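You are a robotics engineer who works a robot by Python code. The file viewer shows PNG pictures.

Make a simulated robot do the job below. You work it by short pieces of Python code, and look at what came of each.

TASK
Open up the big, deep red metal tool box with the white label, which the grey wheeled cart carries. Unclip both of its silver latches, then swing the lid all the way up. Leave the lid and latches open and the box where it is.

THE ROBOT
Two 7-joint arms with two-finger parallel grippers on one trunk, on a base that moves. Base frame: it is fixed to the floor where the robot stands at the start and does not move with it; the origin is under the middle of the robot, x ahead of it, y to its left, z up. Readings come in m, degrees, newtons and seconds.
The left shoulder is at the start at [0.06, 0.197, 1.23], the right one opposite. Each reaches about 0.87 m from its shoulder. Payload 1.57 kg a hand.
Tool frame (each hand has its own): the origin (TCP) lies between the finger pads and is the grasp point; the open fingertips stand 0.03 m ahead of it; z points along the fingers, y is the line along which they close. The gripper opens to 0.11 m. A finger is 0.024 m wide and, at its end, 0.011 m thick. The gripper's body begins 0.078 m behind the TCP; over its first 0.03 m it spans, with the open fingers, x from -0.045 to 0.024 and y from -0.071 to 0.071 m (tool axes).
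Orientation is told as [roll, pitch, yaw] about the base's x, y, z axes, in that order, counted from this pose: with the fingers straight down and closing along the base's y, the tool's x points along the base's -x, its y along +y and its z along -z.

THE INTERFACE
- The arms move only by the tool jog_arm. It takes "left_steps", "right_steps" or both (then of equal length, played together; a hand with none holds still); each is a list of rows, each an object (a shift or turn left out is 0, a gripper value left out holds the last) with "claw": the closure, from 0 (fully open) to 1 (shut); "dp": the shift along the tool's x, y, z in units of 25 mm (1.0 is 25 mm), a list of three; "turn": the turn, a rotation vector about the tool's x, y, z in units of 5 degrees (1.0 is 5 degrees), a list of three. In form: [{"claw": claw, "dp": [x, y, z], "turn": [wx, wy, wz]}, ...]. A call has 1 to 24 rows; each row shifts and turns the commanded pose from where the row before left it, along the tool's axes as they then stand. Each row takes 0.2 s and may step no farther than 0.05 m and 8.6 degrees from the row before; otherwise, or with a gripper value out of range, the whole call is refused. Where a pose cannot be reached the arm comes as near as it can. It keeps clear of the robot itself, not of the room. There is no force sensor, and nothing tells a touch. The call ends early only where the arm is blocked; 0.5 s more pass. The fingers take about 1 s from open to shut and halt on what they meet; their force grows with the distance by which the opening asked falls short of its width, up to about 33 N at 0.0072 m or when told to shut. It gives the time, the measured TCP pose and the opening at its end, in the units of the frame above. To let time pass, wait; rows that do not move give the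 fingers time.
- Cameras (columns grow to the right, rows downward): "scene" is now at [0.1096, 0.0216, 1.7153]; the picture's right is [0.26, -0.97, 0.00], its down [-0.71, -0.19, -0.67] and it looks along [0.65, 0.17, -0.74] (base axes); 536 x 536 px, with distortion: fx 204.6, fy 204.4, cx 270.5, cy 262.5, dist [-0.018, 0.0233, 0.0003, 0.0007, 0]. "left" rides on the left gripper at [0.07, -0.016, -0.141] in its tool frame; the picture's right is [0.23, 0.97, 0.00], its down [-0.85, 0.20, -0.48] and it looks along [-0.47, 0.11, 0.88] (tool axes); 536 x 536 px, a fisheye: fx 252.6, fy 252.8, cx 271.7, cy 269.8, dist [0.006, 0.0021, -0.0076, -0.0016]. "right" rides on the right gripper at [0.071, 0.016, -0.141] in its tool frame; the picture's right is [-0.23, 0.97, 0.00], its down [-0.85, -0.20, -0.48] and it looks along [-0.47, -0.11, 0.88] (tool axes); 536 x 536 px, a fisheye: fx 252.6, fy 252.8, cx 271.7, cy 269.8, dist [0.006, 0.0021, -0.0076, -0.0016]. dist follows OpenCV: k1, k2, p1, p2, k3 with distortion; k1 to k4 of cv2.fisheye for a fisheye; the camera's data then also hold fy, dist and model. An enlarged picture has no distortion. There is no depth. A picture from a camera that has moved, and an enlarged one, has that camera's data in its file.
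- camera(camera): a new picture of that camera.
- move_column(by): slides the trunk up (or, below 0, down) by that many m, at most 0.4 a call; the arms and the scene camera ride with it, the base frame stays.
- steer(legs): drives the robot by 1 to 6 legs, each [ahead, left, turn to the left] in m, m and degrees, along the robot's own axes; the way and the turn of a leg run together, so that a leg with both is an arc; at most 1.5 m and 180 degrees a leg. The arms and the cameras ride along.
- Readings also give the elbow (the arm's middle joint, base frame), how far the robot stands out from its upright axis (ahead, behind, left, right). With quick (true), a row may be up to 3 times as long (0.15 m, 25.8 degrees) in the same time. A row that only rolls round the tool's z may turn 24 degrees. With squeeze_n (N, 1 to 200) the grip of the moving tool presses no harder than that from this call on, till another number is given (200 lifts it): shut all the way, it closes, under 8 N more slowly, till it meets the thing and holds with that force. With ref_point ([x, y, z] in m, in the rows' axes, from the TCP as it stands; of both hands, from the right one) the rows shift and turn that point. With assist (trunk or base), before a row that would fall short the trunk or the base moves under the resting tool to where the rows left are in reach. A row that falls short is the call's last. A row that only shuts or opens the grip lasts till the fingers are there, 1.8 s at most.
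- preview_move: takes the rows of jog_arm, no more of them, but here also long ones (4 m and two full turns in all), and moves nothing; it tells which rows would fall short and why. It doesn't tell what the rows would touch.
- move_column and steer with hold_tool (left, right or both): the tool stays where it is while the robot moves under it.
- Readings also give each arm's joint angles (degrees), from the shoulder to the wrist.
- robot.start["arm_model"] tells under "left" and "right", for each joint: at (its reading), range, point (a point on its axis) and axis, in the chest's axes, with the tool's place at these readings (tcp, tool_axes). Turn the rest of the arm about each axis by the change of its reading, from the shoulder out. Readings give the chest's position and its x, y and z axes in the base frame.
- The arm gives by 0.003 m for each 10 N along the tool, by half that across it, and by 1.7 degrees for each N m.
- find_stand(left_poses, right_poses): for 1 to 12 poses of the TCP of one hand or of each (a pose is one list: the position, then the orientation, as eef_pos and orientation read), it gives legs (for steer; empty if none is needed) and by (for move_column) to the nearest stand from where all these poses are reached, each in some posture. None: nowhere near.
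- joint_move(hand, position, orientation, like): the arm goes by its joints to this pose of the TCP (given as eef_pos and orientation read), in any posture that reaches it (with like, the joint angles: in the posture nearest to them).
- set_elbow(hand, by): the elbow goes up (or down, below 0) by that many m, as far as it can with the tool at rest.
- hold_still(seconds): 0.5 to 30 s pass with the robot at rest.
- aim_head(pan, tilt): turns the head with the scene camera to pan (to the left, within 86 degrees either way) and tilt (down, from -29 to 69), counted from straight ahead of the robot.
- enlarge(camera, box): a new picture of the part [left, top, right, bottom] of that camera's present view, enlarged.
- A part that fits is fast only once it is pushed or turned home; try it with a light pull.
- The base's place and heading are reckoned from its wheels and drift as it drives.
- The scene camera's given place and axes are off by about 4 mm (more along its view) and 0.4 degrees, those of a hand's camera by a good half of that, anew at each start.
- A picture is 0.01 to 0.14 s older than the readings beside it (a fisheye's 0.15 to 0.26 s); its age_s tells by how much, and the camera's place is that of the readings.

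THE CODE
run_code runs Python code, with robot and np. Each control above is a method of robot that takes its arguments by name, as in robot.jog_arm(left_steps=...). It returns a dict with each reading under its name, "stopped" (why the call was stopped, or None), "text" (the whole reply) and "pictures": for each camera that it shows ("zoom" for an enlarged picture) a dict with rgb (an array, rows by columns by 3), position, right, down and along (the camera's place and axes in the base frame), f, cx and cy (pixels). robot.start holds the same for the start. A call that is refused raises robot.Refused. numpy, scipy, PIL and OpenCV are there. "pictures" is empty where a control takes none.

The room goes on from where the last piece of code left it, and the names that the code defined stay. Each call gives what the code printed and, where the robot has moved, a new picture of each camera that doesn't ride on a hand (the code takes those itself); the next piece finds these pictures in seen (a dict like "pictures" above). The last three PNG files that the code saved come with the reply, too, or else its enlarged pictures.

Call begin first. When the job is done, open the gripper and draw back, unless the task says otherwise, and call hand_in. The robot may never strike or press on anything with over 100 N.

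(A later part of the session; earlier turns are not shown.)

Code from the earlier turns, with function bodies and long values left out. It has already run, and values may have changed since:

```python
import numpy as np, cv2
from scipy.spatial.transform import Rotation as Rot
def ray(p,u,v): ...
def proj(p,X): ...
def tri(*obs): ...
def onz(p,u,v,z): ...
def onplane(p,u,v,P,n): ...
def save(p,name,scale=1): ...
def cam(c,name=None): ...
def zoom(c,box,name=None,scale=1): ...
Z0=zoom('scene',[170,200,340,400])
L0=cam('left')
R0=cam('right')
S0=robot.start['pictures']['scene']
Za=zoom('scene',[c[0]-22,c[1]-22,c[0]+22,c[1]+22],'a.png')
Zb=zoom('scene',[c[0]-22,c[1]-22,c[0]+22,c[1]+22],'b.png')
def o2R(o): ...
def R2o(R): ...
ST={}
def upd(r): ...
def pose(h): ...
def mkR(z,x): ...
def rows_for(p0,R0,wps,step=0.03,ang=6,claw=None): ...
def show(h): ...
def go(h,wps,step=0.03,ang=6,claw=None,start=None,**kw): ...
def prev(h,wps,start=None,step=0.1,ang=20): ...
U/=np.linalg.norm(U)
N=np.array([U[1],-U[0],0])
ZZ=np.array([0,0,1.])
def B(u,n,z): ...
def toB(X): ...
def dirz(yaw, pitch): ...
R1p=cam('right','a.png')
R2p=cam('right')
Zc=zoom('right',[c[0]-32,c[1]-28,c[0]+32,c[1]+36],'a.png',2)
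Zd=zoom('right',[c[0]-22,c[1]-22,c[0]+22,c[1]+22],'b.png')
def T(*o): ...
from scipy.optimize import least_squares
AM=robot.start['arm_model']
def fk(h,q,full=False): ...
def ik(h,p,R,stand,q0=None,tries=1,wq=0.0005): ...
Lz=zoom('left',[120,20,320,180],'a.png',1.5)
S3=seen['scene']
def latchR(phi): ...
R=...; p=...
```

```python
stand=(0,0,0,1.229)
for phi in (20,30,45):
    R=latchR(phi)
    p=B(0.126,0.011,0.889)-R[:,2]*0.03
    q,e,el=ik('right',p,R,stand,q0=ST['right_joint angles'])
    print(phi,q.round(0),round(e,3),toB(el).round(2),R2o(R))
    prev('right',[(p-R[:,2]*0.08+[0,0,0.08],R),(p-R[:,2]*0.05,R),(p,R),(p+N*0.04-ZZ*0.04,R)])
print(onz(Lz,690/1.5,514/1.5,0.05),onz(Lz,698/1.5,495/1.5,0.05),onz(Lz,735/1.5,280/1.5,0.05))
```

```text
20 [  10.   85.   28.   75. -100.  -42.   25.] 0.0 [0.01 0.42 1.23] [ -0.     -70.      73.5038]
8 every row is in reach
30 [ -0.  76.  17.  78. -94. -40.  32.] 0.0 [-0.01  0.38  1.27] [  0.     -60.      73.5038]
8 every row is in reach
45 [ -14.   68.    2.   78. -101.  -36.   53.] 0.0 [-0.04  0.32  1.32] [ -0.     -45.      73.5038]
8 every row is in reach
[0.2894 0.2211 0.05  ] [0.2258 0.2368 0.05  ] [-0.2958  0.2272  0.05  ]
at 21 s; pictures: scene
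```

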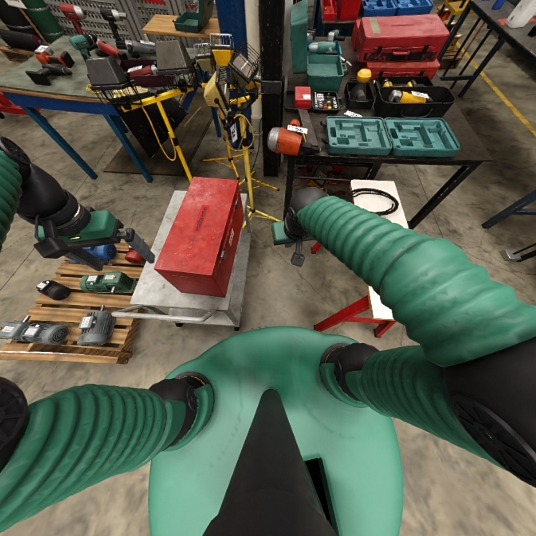

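```python
RL=latchR(30)
tip=B(0.126,0.011,0.889)
pg=tip-RL[:,2]*0.03
go('right',[(pg-RL[:,2]*0.10+[0,0,0.08],RL)],claw=0.5)
go('right',[(pg-RL[:,2]*0.04,RL)],step=0.02)
upd(robot.hold_still(seconds=0.7));show('right')
robot.aim_head(pan=8,tilt=55)
P1=cam('right','a.png')
c=proj(P1,B(0.126,0.016,0.875));print(c)
Zf=zoom('right',[c[0]-60,c[1]-60,c[0]+60,c[1]+60],'b.png',2)
for X in [B(0.111,0.0165,0.8955),B(0.141,0.0165,0.8955),B(0.111,0.0165,0.855),B(0.141,0.0165,0.855)]: print(proj(Zf,X)*2)
```

```text
right t 24.0 pos [0.57, 0.0139, 1.0316] ori [0.3, -60.0, 73.3] w 0.0552 q [18.2, 53.2, 25.5, 99.7, 72.5, 40.3, -140.5] elb [0.3178, -0.2649, 1.3902] stopped None
  err [ 0.0013 -0.0028 -0.0024] 0.16
right t 26.1 pos [0.5812, 0.0673, 0.9248] ori [-0.5, -60.0, 73.9] w 0.0552 q [11.8, 72.5, 26.9, 87.2, 77.6, 33.8, -150.9] elb [0.3603, -0.2419, 1.2934] stopped None
  err [-0.0023  0.0008  0.0008] 0.25
right t 26.8 pos [0.5813, 0.0672, 0.9247] ori [-0.5, -60.0, 73.9] w 0.0552 q [11.8, 72.5, 26.9, 87.2, 77.7, 33.8, -151.0] elb [0.3603, -0.2419, 1.2934] stopped None
[265.4037 210.8959]
[722.3356 744.1542]
[444.8591 804.3126]
[647.4073 368.61  ]
[372.8877 434.1058]
at 28 s; pictures: scene, a.png, b.png
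```

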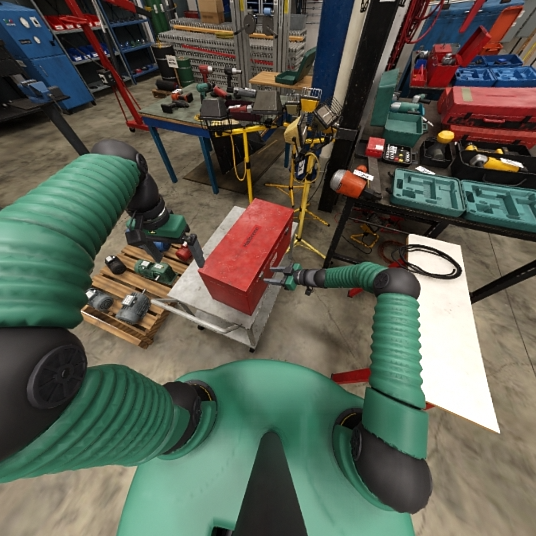

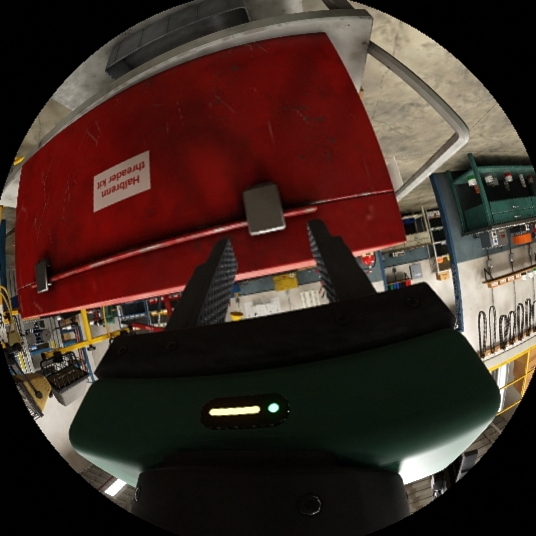

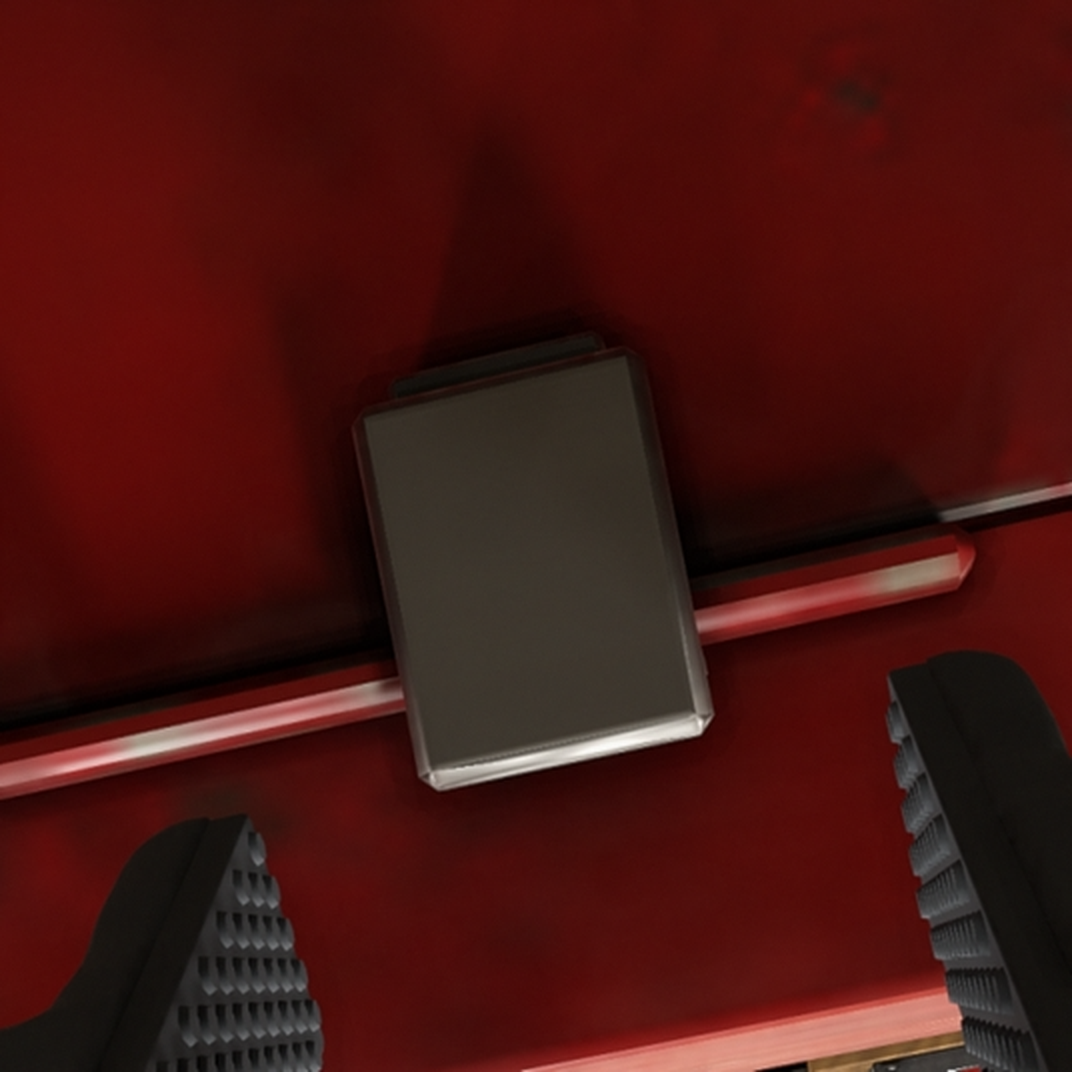

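```python
for a,b,c in [((248,273),(322,466),(702/2,722/2)),((285,212),(252,482),(432/2,778/2)),((252,325),(266,190),(632/2,353/2)),((286,267),(201,243),(360/2,414/2))]:
    T((Zc,*b),(Zf,*c));T((Za,*a),(Zc,*b),(Zf,*c))
print('lip end');T((Zc,455,340),(Zf,965/2,560/2))
p,R=pose('right')
for uv,s in [((247,815),-1),((890,670),1)]:
    o,d=ray(Zf,uv[0]/2,uv[1]/2)
    o=R.T@(o-p);d=R.T@d
    print('tip',o+d*(0.03-o[2])/d[2])
for s in (-1,1):
    for x in (-0.012,0.012): print(s,x,proj(Zf,p+R@np.array([x,s*0.0276,0.03]))*2)
Zg=zoom('right',[200,200,260,330],'a.png',1.5)
c=proj(cam('scene'),B(0.126,0.03,0.89));Zh=zoom('scene',[c[0]-22,c[1]-22,c[0]+22,c[1]+22],'b.png')
```

```text
[0.5862 0.1231 0.8941] [0.1126 0.0166 0.8941] [0.0012, 0.0012]
[0.5861 0.1239 0.8939] [0.1123 0.0159 0.8939] [0.001, 0.0014, 0.0013]
[0.6141 0.1147 0.8936] [0.1417 0.0167 0.8936] [0.0011, 0.0011]
[0.6142 0.115  0.8936] [0.1417 0.0164 0.8936] [0.0003, 0.0011, 0.0011]
[0.586  0.1234 0.8541] [0.1123 0.0164 0.8541] [0.0011, 0.0011]
[0.5863 0.1241 0.854 ] [0.1124 0.0157 0.854 ] [0.0007, 0.0011, 0.0013]
[0.6142 0.1144 0.8545] [0.1418 0.017  0.8545] [0.0016, 0.0016]
[0.6139 0.115  0.8543] [0.1414 0.0165 0.8543] [0.001, 0.0017, 0.0017]
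lip end
[0.5591 0.1394 0.8821] [0.082  0.0087 0.8821] [0.0018, 0.0018]
tip [ 0.0125 -0.0292  0.03  ]
tip [0.0126 0.0289 0.03  ]
-1 -0.012 [ 342.4469 1046.5915]
-1 0.012 [265.7051 815.747 ]
1 -0.012 [918.6552 926.197 ]
1 0.012 [875.8458 679.7634]
at 28 s; pictures: a.png, b.png
```

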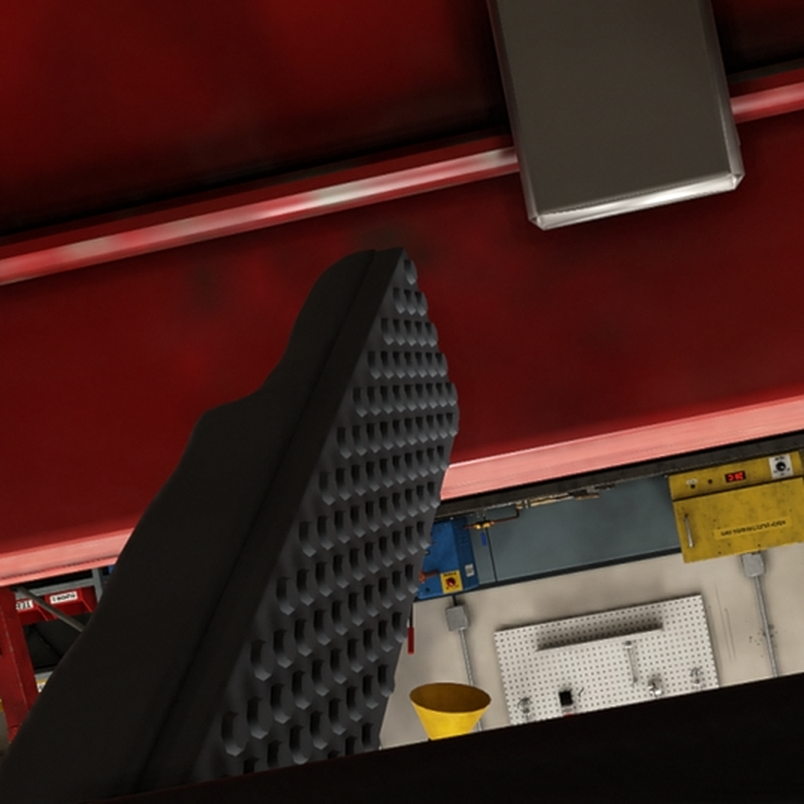

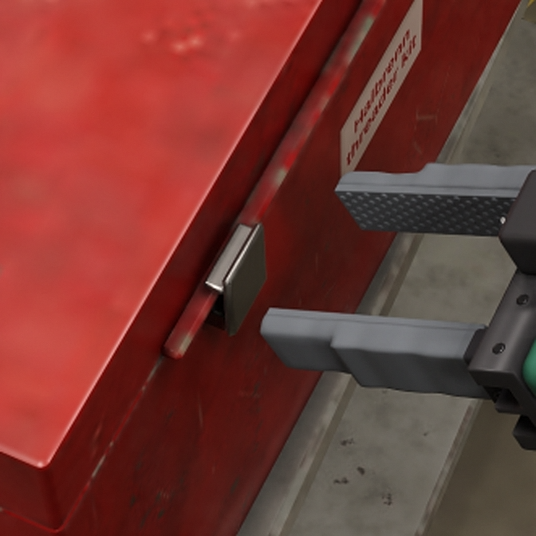

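```python
def tipB(h):
    p,R=pose(h);return toB(p+R[:,2]*0.03)
def settle(h,t=0.5):
    upd(robot.hold_still(seconds=t));print('tip',tipB(h),'ori',ST[h+'_orientation'],'w',ST[h+'_width'])
def szoom(X,name,r=22,scale=1):
    c=proj(cam('scene'),X);return zoom('scene',[c[0]-r,c[1]-r,c[0]+r,c[1]+r],name,scale)
def hzoom(h,X,name,r=60,scale=1):
    c=proj(cam(h),X);c=np.clip(c,r,536-r);return zoom(h,[c[0]-r,c[1]-r,c[0]+r,c[1]+r],name,scale)
tip=B(0.127,0.011,0.8875);pg=tip-RL[:,2]*0.03
go('right',[(pg-RL[:,2]*0.012,RL)],step=0.01,claw=0.6);settle('right')
go('right',[(pg,RL)],step=0.004);settle('right')
szoom(B(0.126,0.02,0.88),'a.png',scale=1.5);hzoom('right',B(0.126,0.016,0.88),'b.png')
```

```text
right t 28.9 pos [0.5901, 0.09, 0.9082] ori [-0.4, -59.9, 73.8] w 0.0441 q [8.4, 76.5, 27.0, 81.5, 77.2, 32.9, -149.2] elb [0.3679, -0.2252, 1.2766] stopped None
  err [-0.0012  0.0005 -0.0003] 0.23
tip [0.1259 0.0217 0.8932] ori [-0.4, -59.9, 73.8] w 0.0441
right t 30.5 pos [0.597, 0.1012, 0.9044] ori [0.6, -59.6, 73.0] w 0.0441 q [6.3, 77.8, 26.4, 78.3, 76.2, 33.0, -146.3] elb [0.3696, -0.2155, 1.2672] stopped None
  err [0.0027 0.0017 0.0019] 0.5
tip [0.1291 0.0089 0.8893] ori [0.6, -59.6, 72.9] w 0.0441
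at 31 s; pictures: scene, a.png, b.png
```

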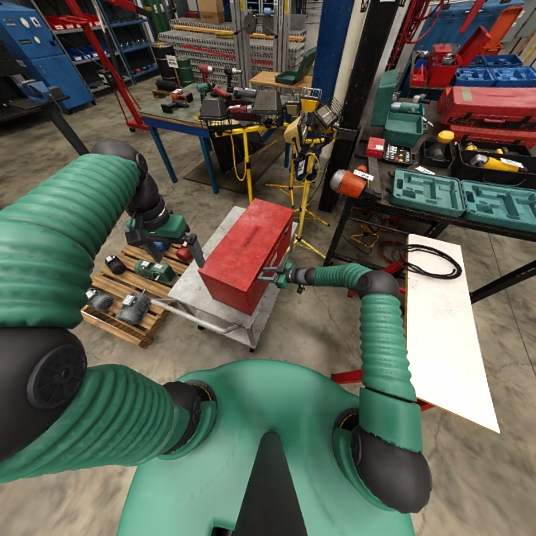

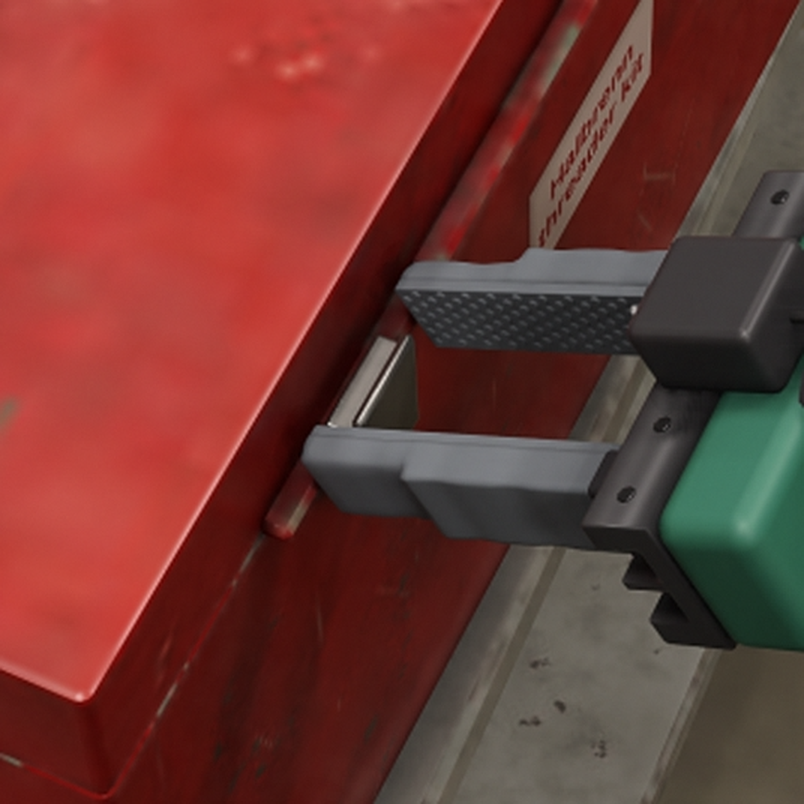

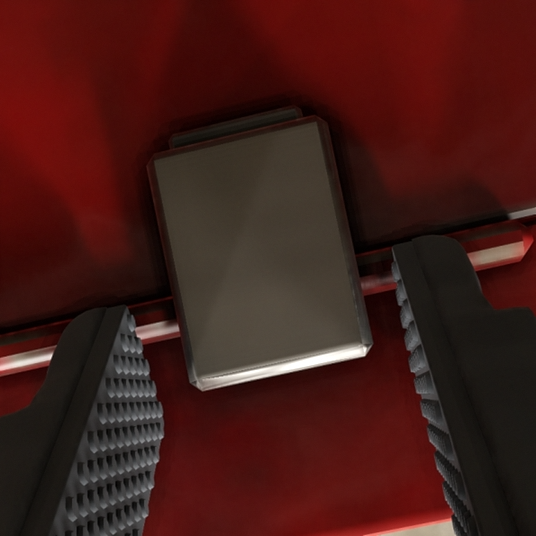

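```python
p,R=pose('right')
go('right',[(p-U*0.0015-ZZ*0.001,R)])
upd(robot.jog_arm(right_steps=[{'claw':1.0}],squeeze_n=25));settle('right')
p0,R0_=pose('right')
def arc(p0,R,ths,r=0.035): return [(p0+N*r*np.sin(np.radians(t))+ZZ*r*(np.cos(np.radians(t))-1),R) for t in ths]
if 0.024<ST['right_width']<0.033:
    go('right',arc(p0,R0_,[5,10,15,20,25,30,35]));settle('right')
szoom(B(0.126,0.02,0.88),'a.png',scale=1.5);hzoom('right',B(0.126,0.016,0.88),'b.png')
```

```text
right t 31.5 pos [0.5942, 0.1004, 0.9031] ori [0.6, -59.6, 72.9] w 0.0441 q [6.4, 78.0, 26.6, 78.4, 76.4, 32.8, -146.7] elb [0.3707, -0.2144, 1.2669] stopped None
  err [-0.0014 -0.001  -0.0004] 0.0
tip [0.1268 0.0105 0.8883] ori [0.4, -59.5, 73.1] w 0.0319
right t 34.9 pos [0.5901, 0.0845, 0.8943] ori [0.2, -59.8, 73.1] w 0.0319 q [9.0, 78.5, 26.7, 80.2, 76.2, 33.5, -149.4] elb [0.3716, -0.2291, 1.2637] stopped None
  err [ 0.0015  0.0036 -0.0029] 0.36
tip [0.1273 0.0269 0.8789] ori [0.3, -59.8, 73.1] w 0.0319
at 35 s; pictures: scene, a.png, b.png
```

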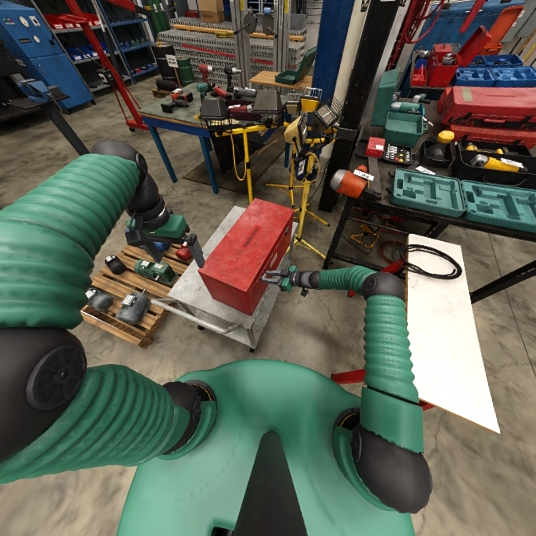

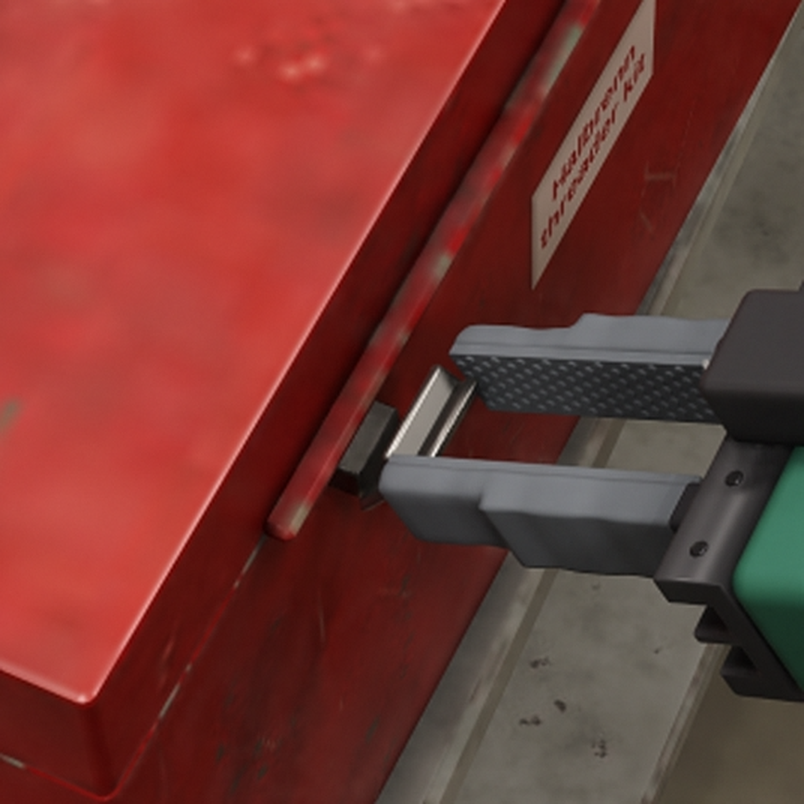

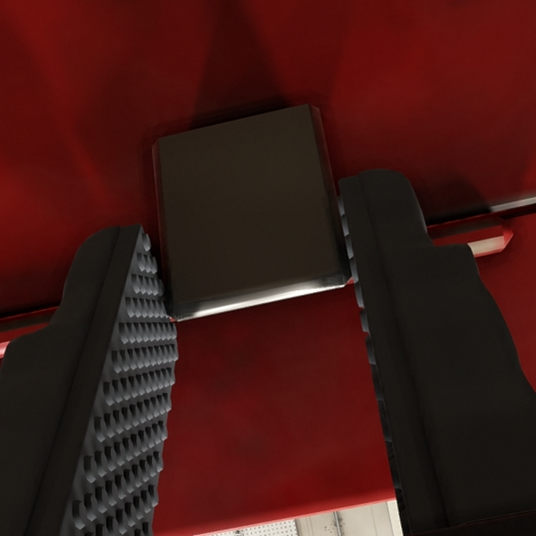

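```python
p,R=pose('right')
wps=[(B(0.1273,0.0105+0.032*np.sin(np.radians(t)),0.854+0.032*np.cos(np.radians(t)))-R[:,2]*0.03,R) for t in (42,50,58,66,74,82)]
go('right',wps);settle('right')
szoom(B(0.126,0.02,0.87),'a.png',scale=1.5);Zi=hzoom('right',B(0.126,0.016,0.86),'b.png')
```

```text
right t 36.9 pos [0.5865, 0.0716, 0.8784] ori [0.5, -60.5, 72.9] w 0.0316 q [10.5, 81.1, 26.4, 79.1, 75.6, 34.8, -151.1] elb [0.3698, -0.2392, 1.2513] stopped None
  err [0.0008 0.0021 0.0049] 0.71
tip [0.1274 0.0399 0.8635] ori [0.5, -60.5, 72.9] w 0.0316
at 37 s; pictures: scene, a.png, b.png
```

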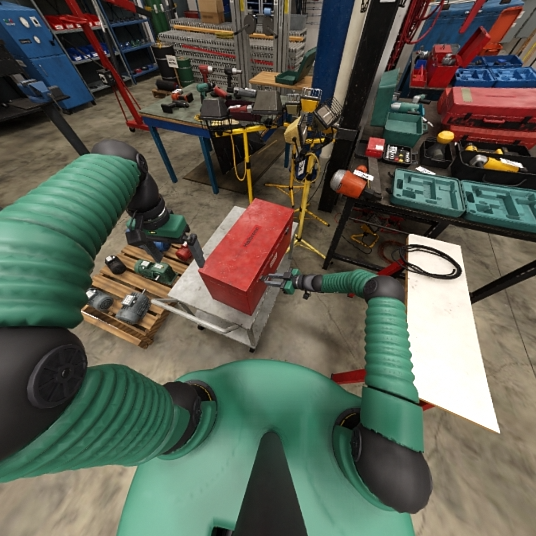

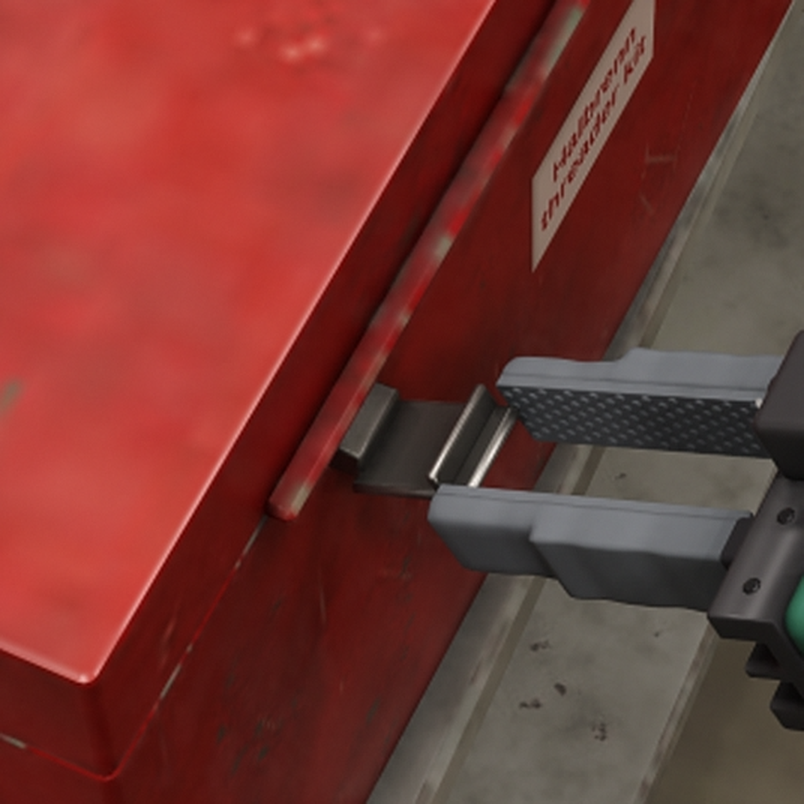

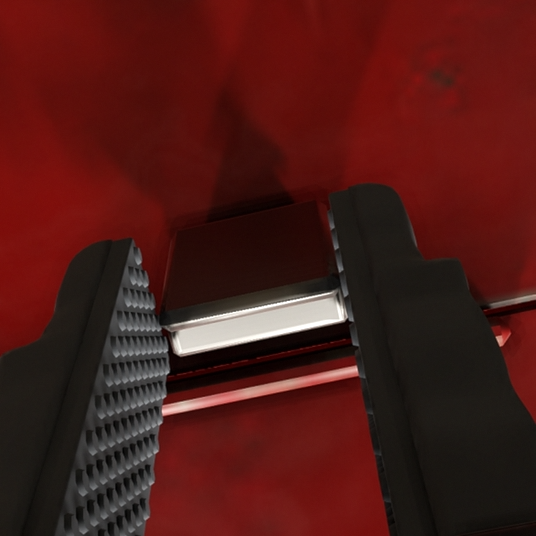

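```python
for i in range(2):
    p,R=pose('right')
    go('right',[(p-ZZ*0.005+N*0.0005,R)],step=0.003);settle('right')
Zj=szoom(B(0.126,0.02,0.87),'a.png',scale=1.5);Zi=hzoom('right',B(0.126,0.016,0.86),'b.png')
```

```text
right t 38.1 pos [0.5847, 0.0682, 0.8733] ori [0.1, -60.3, 73.2] w 0.0317 q [10.7, 81.7, 26.4, 78.9, 75.6, 34.6, -151.8] elb [0.3674, -0.2394, 1.2452] stopped None
  err [-0.0016 -0.0028  0.    ] 0.29
tip [0.1268 0.0436 0.8584] ori [0.3, -60.3, 73.1] w 0.0318
right t 39.2 pos [0.5855, 0.0686, 0.8698] ori [0.1, -60.7, 73.2] w 0.0318 q [10.8, 82.5, 26.5, 78.2, 75.5, 35.0, -152.1] elb [0.373, -0.2406, 1.2422] stopped None
  err [0.0008 0.0009 0.0015] 0.42
tip [0.1275 0.0429 0.8551] ori [0.1, -60.7, 73.0] w 0.0318
at 40 s; pictures: scene, a.png, b.png
```

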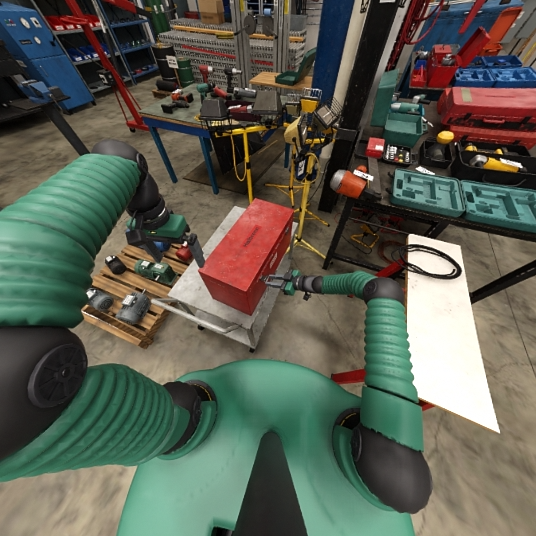

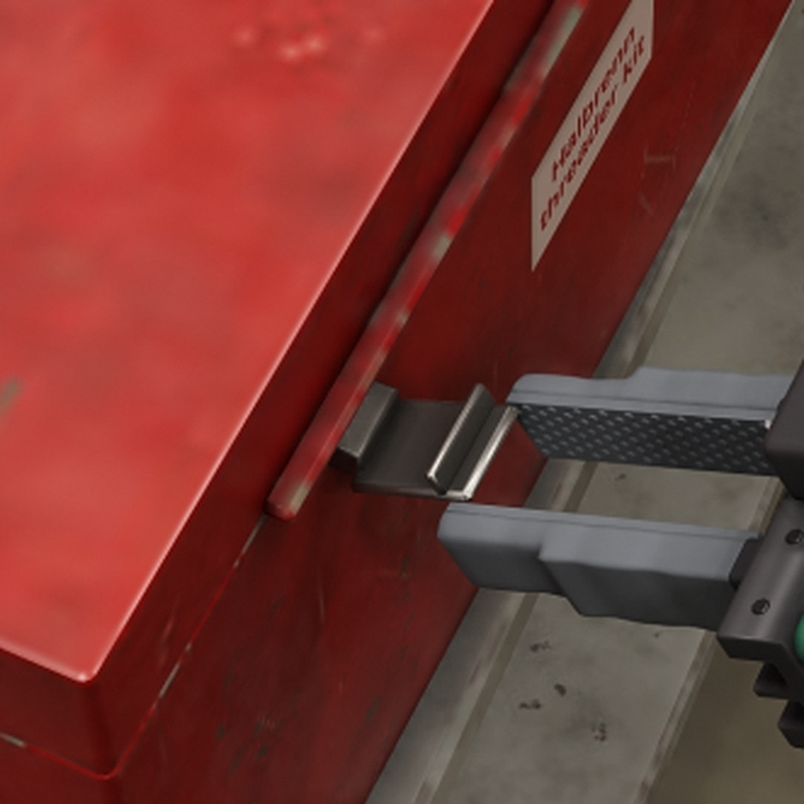

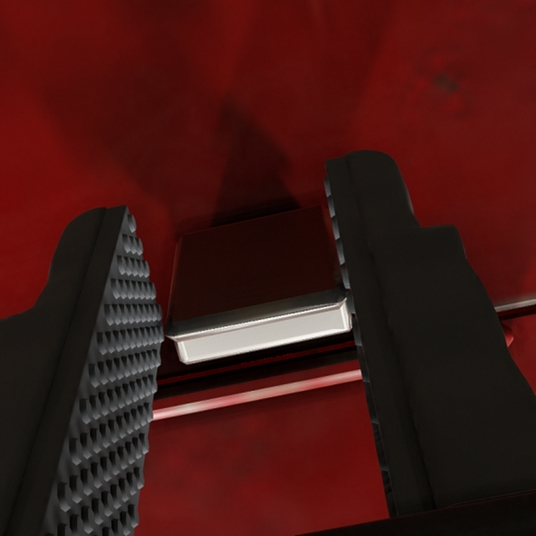

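```python
upd(robot.jog_arm(right_steps=[{'claw':0.5}]))
p,R=pose('right')
go('right',[(p+N*0.04+ZZ*0.01,R),(p+N*0.07+ZZ*0.08,R)],step=0.015);settle('right',1.0)
Zj=szoom(B(0.126,0.02,0.87),'a.png',scale=1.5);Zi=hzoom('right',B(0.126,0.03,0.86),'b.png',r=45,scale=1.5)
```

```text
right t 43.6 pos [0.5662, -0.0025, 0.945] ori [0.8, -60.1, 72.6] w 0.0549 q [19.5, 66.3, 24.1, 94.9, 74.0, 39.4, -150.8] elb [0.3453, -0.2819, 1.3249] stopped None
  err [ 0.0027 -0.0018 -0.0001] 0.14
tip [0.129  0.1166 0.9305] ori [0.8, -60.1, 72.6] w 0.0549
at 45 s; pictures: scene, a.png, b.png
```

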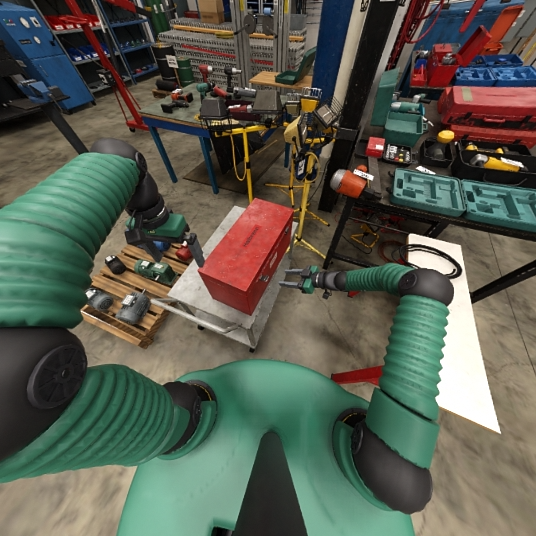

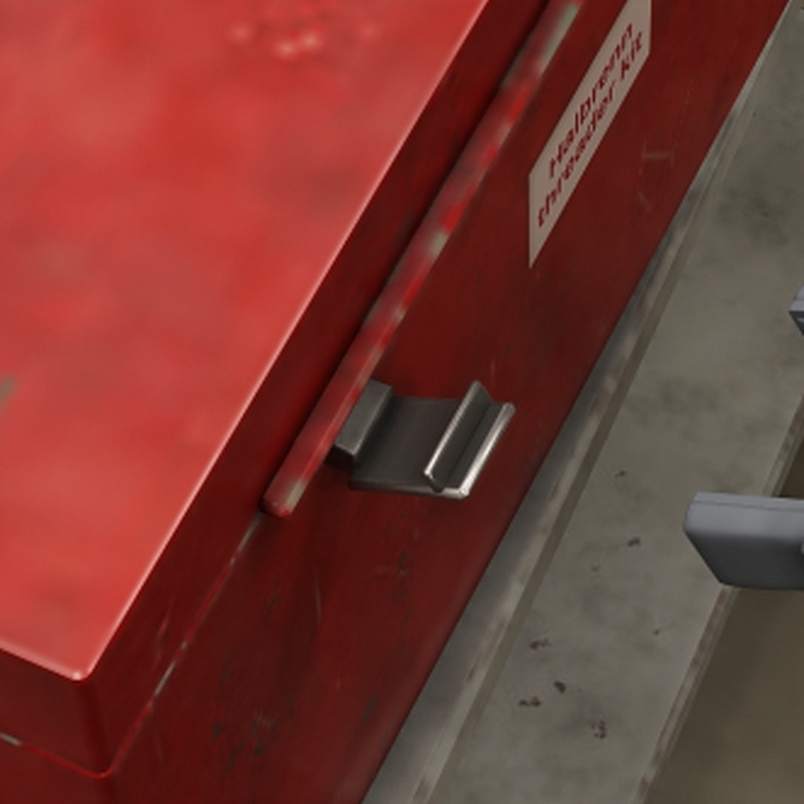

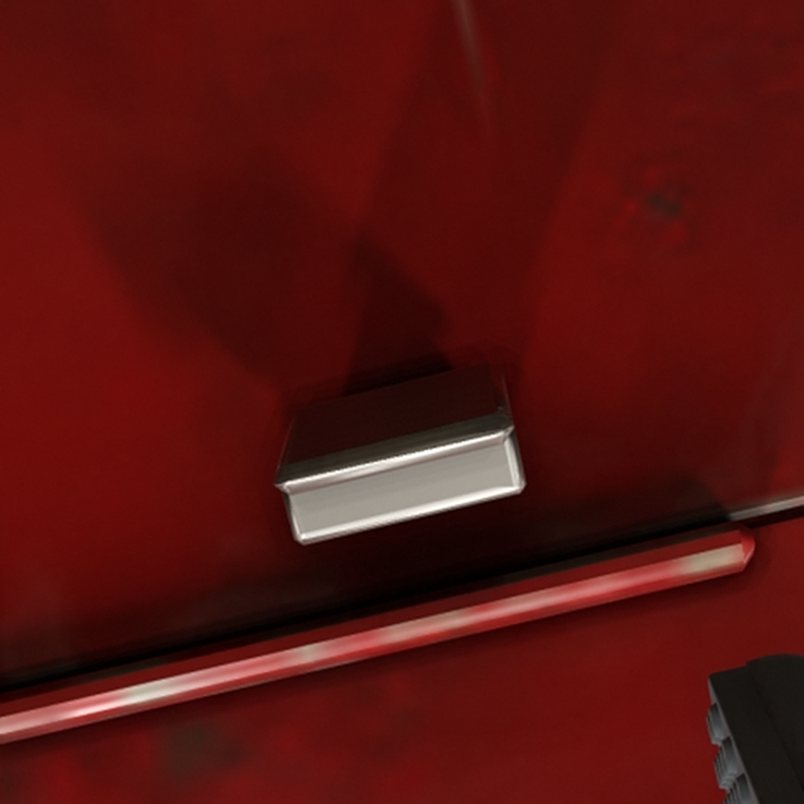

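```python
p,R=pose('right')
go('right',[(p+ZZ*0.18,R)])
Sref=cam('scene');Zref=szoom(B(0.28,-0.1,0.9),'a.png',r=70,scale=2)
Lref=hzoom('left',B(0.0,-0.2,0.88),'b.png',r=60,scale=2)
r=upd(robot.steer(legs=[[0,0,30]]));print(r['text'])
```

```text
right t 46.3 pos [0.5637, 0.0016, 1.1268] ori [0.8, -60.1, 72.6] w 0.0549 q [19.5, 38.6, 24.5, 102.6, 67.8, 46.5, -126.9] elb [0.271, -0.2552, 1.449] stopped None
  err [-0.0025  0.004   0.0013] 0.0
time: 48.4
left_eef_pos: [0.1859, 0.4504, 1.2896]
left_orientation: [0.0, 0.1, 29.8]
left_width: 0.1098
left_joint angles: [14.2, -1.5, -3.0, 99.3, 0.0, 82.2, -17.2]
left_elbow: [-0.0264, 0.2237, 1.5414]
right_eef_pos: [0.4917, 0.282, 1.1261]
right_orientation: [0.9, -60.1, 102.5]
right_width: 0.0549
right_joint angles: [19.5, 38.8, 24.5, 102.5, 67.8, 46.6, -127.1]
right_elbow: [0.3646, -0.0854, 1.4485]
trunk travel left (down, up): [-0.724, 0.266]
robot x, y, heading: [-0.003, -0.0017, 30.1]
stands out: [0.612, 0.315, 0.368, 0.318]
chest position: [0.0024, 0.0008, 1.2291]
chest axes: [[0.8664, 0.4993, -0.0021], [-0.4993, 0.8664, 0.0005], [0.002, 0.0006, 1.0]]
head pan, tilt: [8.1, 54.9]
at 48 s; pictures: scene, a.png, b.png
```

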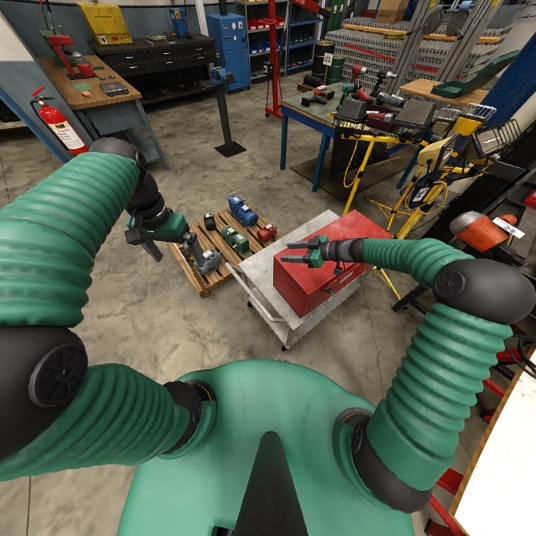

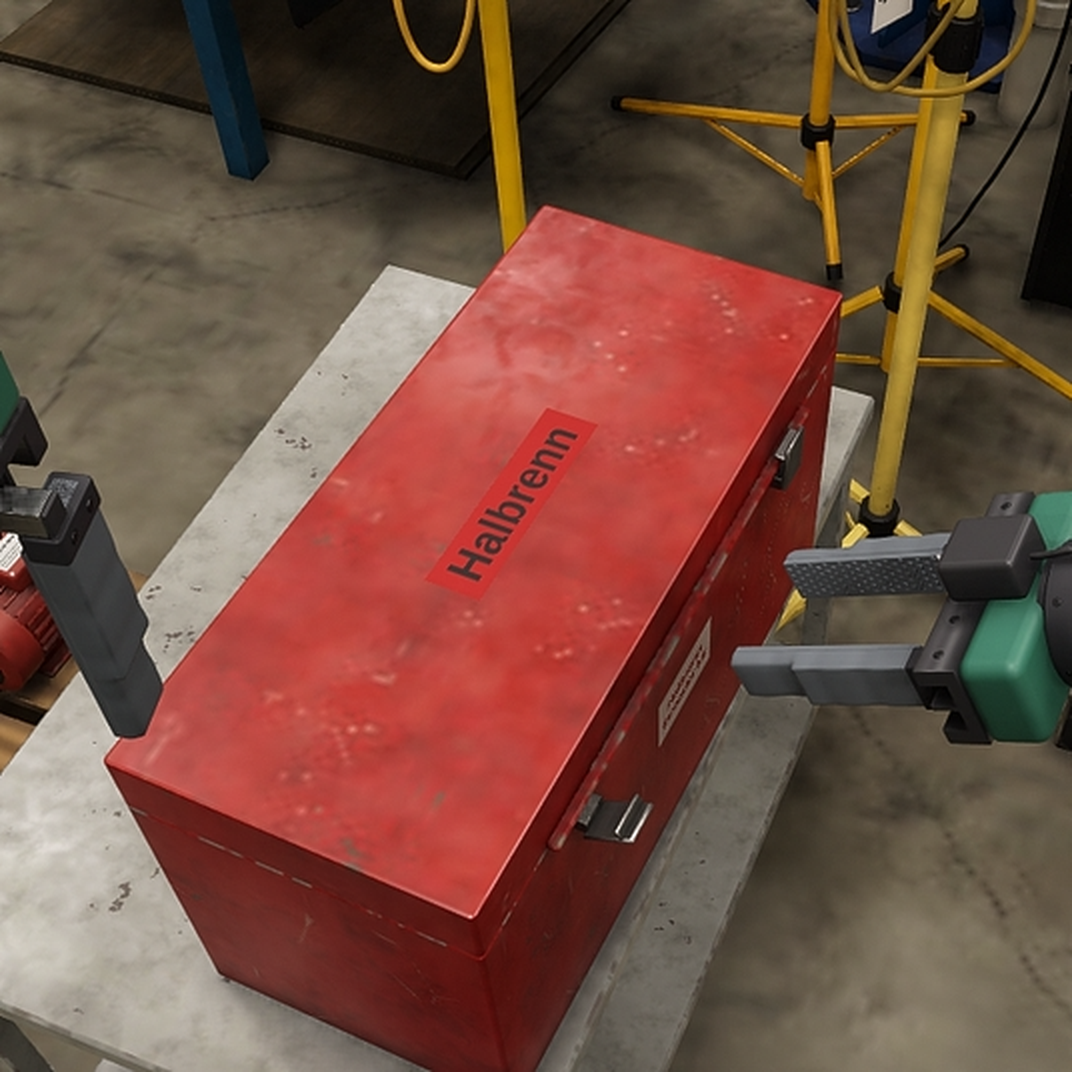

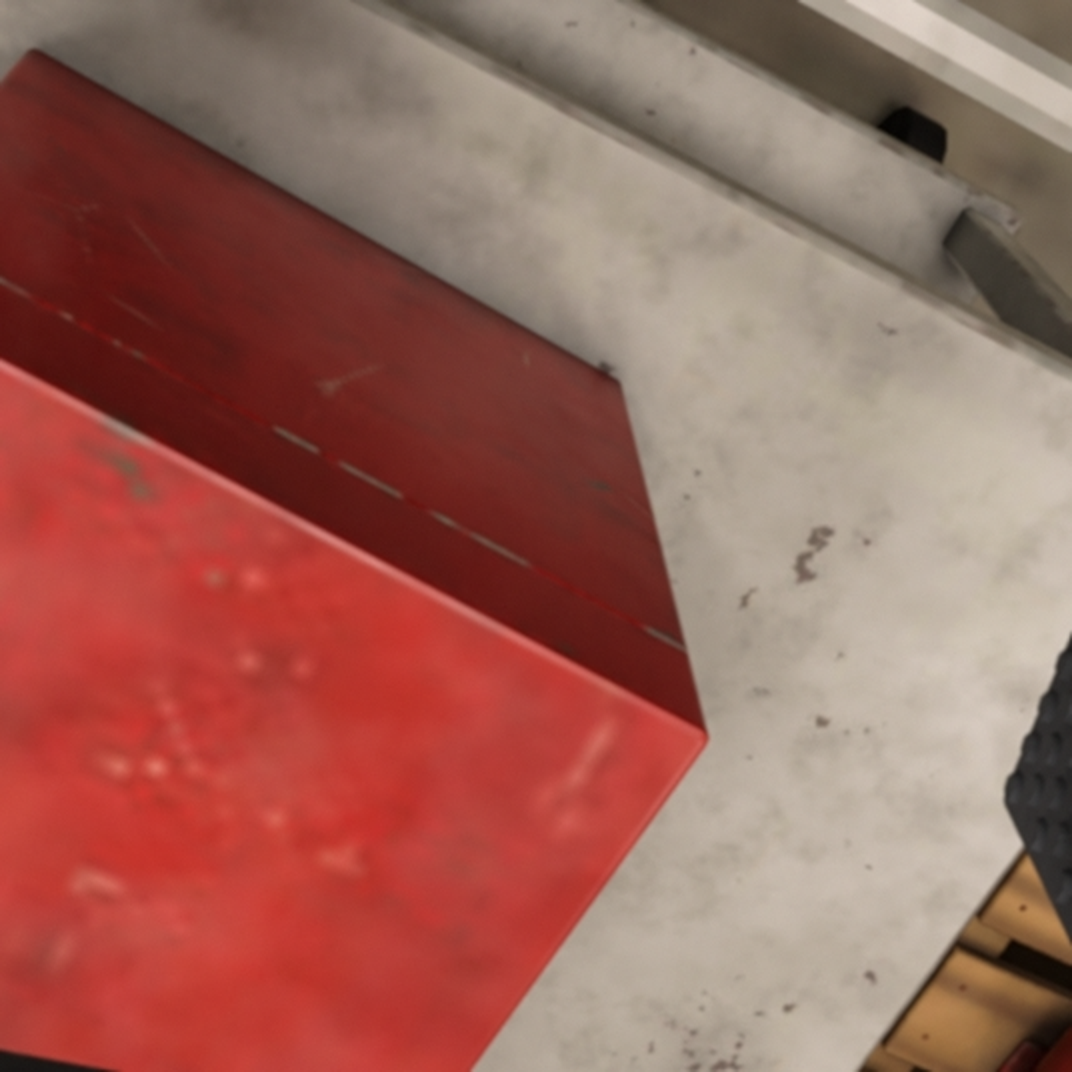

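```python
for uv in [(105,762),(475,919),(841,293),(545,205)]:
    print(toB(onz(Zref,uv[0]/2,uv[1]/2,0.924)))
print('L back corner',toB(onz(Lref,708/2,738/2,0.924)))
print('seam',toB(onplane(Lref,686/2,650/2,B(0,0,0),U)),toB(onplane(Zref,130/2,806/2,B(0,0,0),U)),toB(onplane(Zref,484/2,958/2,B(0,0,0),U)))
r=upd(robot.steer(legs=[[0.08,-0.165,0]]));print(r['text'])
robot.aim_head(pan=-15,tilt=58)
```

```text
[ 0.0018 -0.2493  0.924 ]
[0.0019 0.0006 0.924 ]
[0.5742 0.0006 0.924 ]
[ 0.5743 -0.2478  0.924 ]
L back corner [ 0.0056 -0.2578  0.924 ]
seam [ 0.     -0.252   0.8853] [-0.     -0.2453  0.8789] [0.     0.0025 0.8797]
time: 50.6
left_eef_pos: [0.34, 0.3454, 1.2899]
left_orientation: [0.2, 0.0, 29.8]
left_width: 0.1098
left_joint angles: [14.3, -1.5, -3.1, 99.3, -0.1, 82.2, -17.4]
left_elbow: [0.124, 0.1184, 1.5397]
right_eef_pos: [0.6433, 0.1747, 1.1269]
right_orientation: [1.0, -60.3, 102.3]
right_width: 0.0549
right_joint angles: [19.5, 38.7, 24.6, 102.5, 67.8, 46.5, -127.1]
right_elbow: [0.5142, -0.1912, 1.4517]
trunk travel left (down, up): [-0.724, 0.266]
robot x, y, heading: [0.1497, -0.1004, 30.0]
stands out: [0.612, 0.329, 0.364, 0.323]
chest position: [0.1563, -0.1045, 1.2281]
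chest axes: [[0.868, 0.4965, -0.0022], [-0.4965, 0.868, 0.0042], [0.004, -0.0025, 1.0]]
head pan, tilt: [8.0, 54.9]
at 52 s; pictures: scene
```

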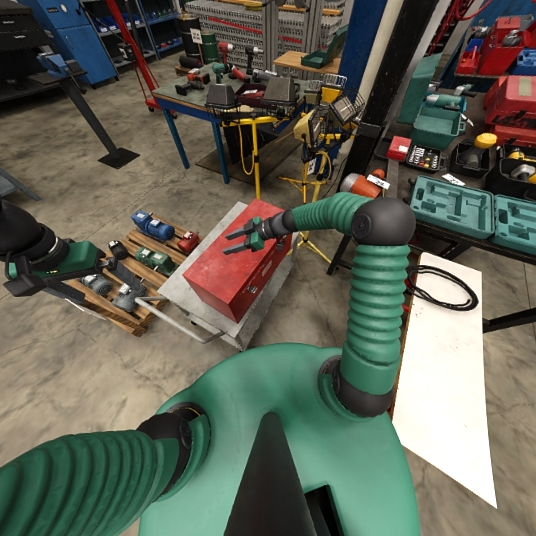

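```python
upd(robot.hold_still(seconds=0.5))
tip=B(0.448,0.011,0.8875);pg=tip-RL[:,2]*0.03
path=[(B(0.35,0.14,1.10),RL),(pg-RL[:,2]*0.10+ZZ*0.03,RL),(pg-RL[:,2]*0.04,RL),(pg,RL),(pg+N*0.03-ZZ*0.025,RL)]
prev('right',path)
for zc in (1.228,1.15):
    q=ST['right_joint angles']
    for p,R in path:
        q,e,el=ik('right',p,R,(0.155,-0.104,30,zc),q0=q);print(zc,q.round(0),round(e,3),toB(el).round(2))
```

```text
8 every row is in reach
1.228 [  43.   37.   13.  110.   77.   51. -139.] 0.0 [0.16 0.43 1.46]
1.228 [  39.   66.    9.   77.   72.   54. -134.] 0.0 [0.24 0.41 1.33]
1.228 [  34.   77.   11.   66.   74.   50. -134.] 0.0 [0.25 0.38 1.26]
1.228 [  30.   83.   11.   57.   74.   48. -130.] 0.0 [0.25 0.35 1.23]
1.228 [  33.   85.   10.   58.   74.   50. -134.] 0.0 [0.25 0.37 1.22]
1.15 [  42.   27.   12.  108.   72.   56. -126.] 0.0 [0.12 0.43 1.41]
1.15 [  39.   55.    9.   81.   70.   55. -127.] 0.0 [0.22 0.41 1.3 ]
1.15 [  35.   65.   11.   74.   72.   50. -129.] 0.0 [0.24 0.38 1.25]
1.15 [  31.   70.   11.   67.   73.   48. -127.] 0.0 [0.24 0.36 1.22]
1.15 [  34.   72.   11.   69.   73.   49. -132.] 0.0 [0.25 0.38 1.21]
at 52 s; pictures: scene
```

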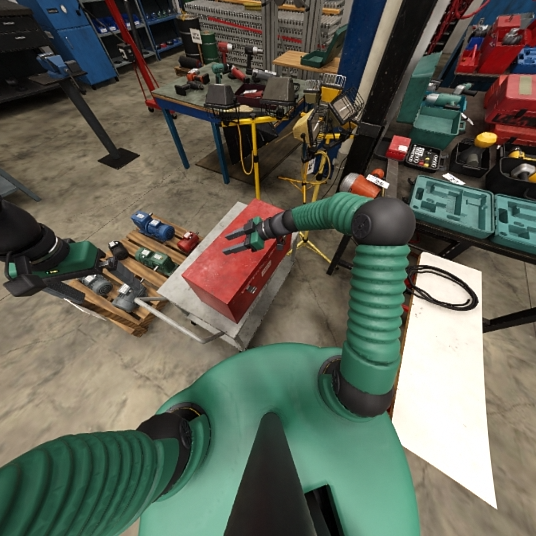

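```python
go('right',path[:2]);settle('right',0.8)
Za1=hzoom('right',B(0.448,0.016,0.875),'a.png',r=45,scale=2)
go('right',[path[2]],step=0.02);settle('right',0.8)
Za2=hzoom('right',B(0.448,0.016,0.875),'b.png',r=60,scale=2)
Za3=szoom(B(0.448,0.02,0.875),'c.png',scale=2)
for Zq in (Za1,Za2,Za3):
    print([ (proj(Zq,X)*2).round(0) for X in [B(0.433,0.0165,0.894),B(0.463,0.0165,0.894),B(0.433,0.0165,0.854),B(0.463,0.0165,0.854)]])
```

```text
right t 56.5 pos [0.8776, -0.0742, 0.9814] ori [-0.1, -60.0, 73.5] w 0.0549 q [40.6, 65.9, 11.1, 76.7, 70.2, 53.0, -133.7] elb [0.594, -0.2916, 1.3254] stopped None
  err [ 0.0001  0.0005 -0.0011] 0.1
tip [0.4478 0.0974 0.9665] ori [-0.1, -60.0, 73.5] w 0.0549
right t 58.7 pos [0.8937, -0.0242, 0.9207] ori [0.5, -60.0, 73.4] w 0.0549 q [35.1, 77.7, 12.6, 64.3, 70.5, 49.5, -132.1] elb [0.612, -0.2644, 1.2625] stopped None
  err [ 0.0015  0.0007 -0.0018] 0.41
tip [0.4491 0.0449 0.9061] ori [0.5, -60.0, 73.4] w 0.0549
[array([719., 728.]), array([447., 794.]), array([645., 367.]), array([376., 437.])]
[array([717., 721.]), array([437., 783.]), array([640., 347.]), array([362., 415.])]
[array([505., 523.]), array([575., 427.]), array([495., 641.]), array([563., 547.])]
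at 59 s; pictures: scene, a.png, b.png, c.png
```

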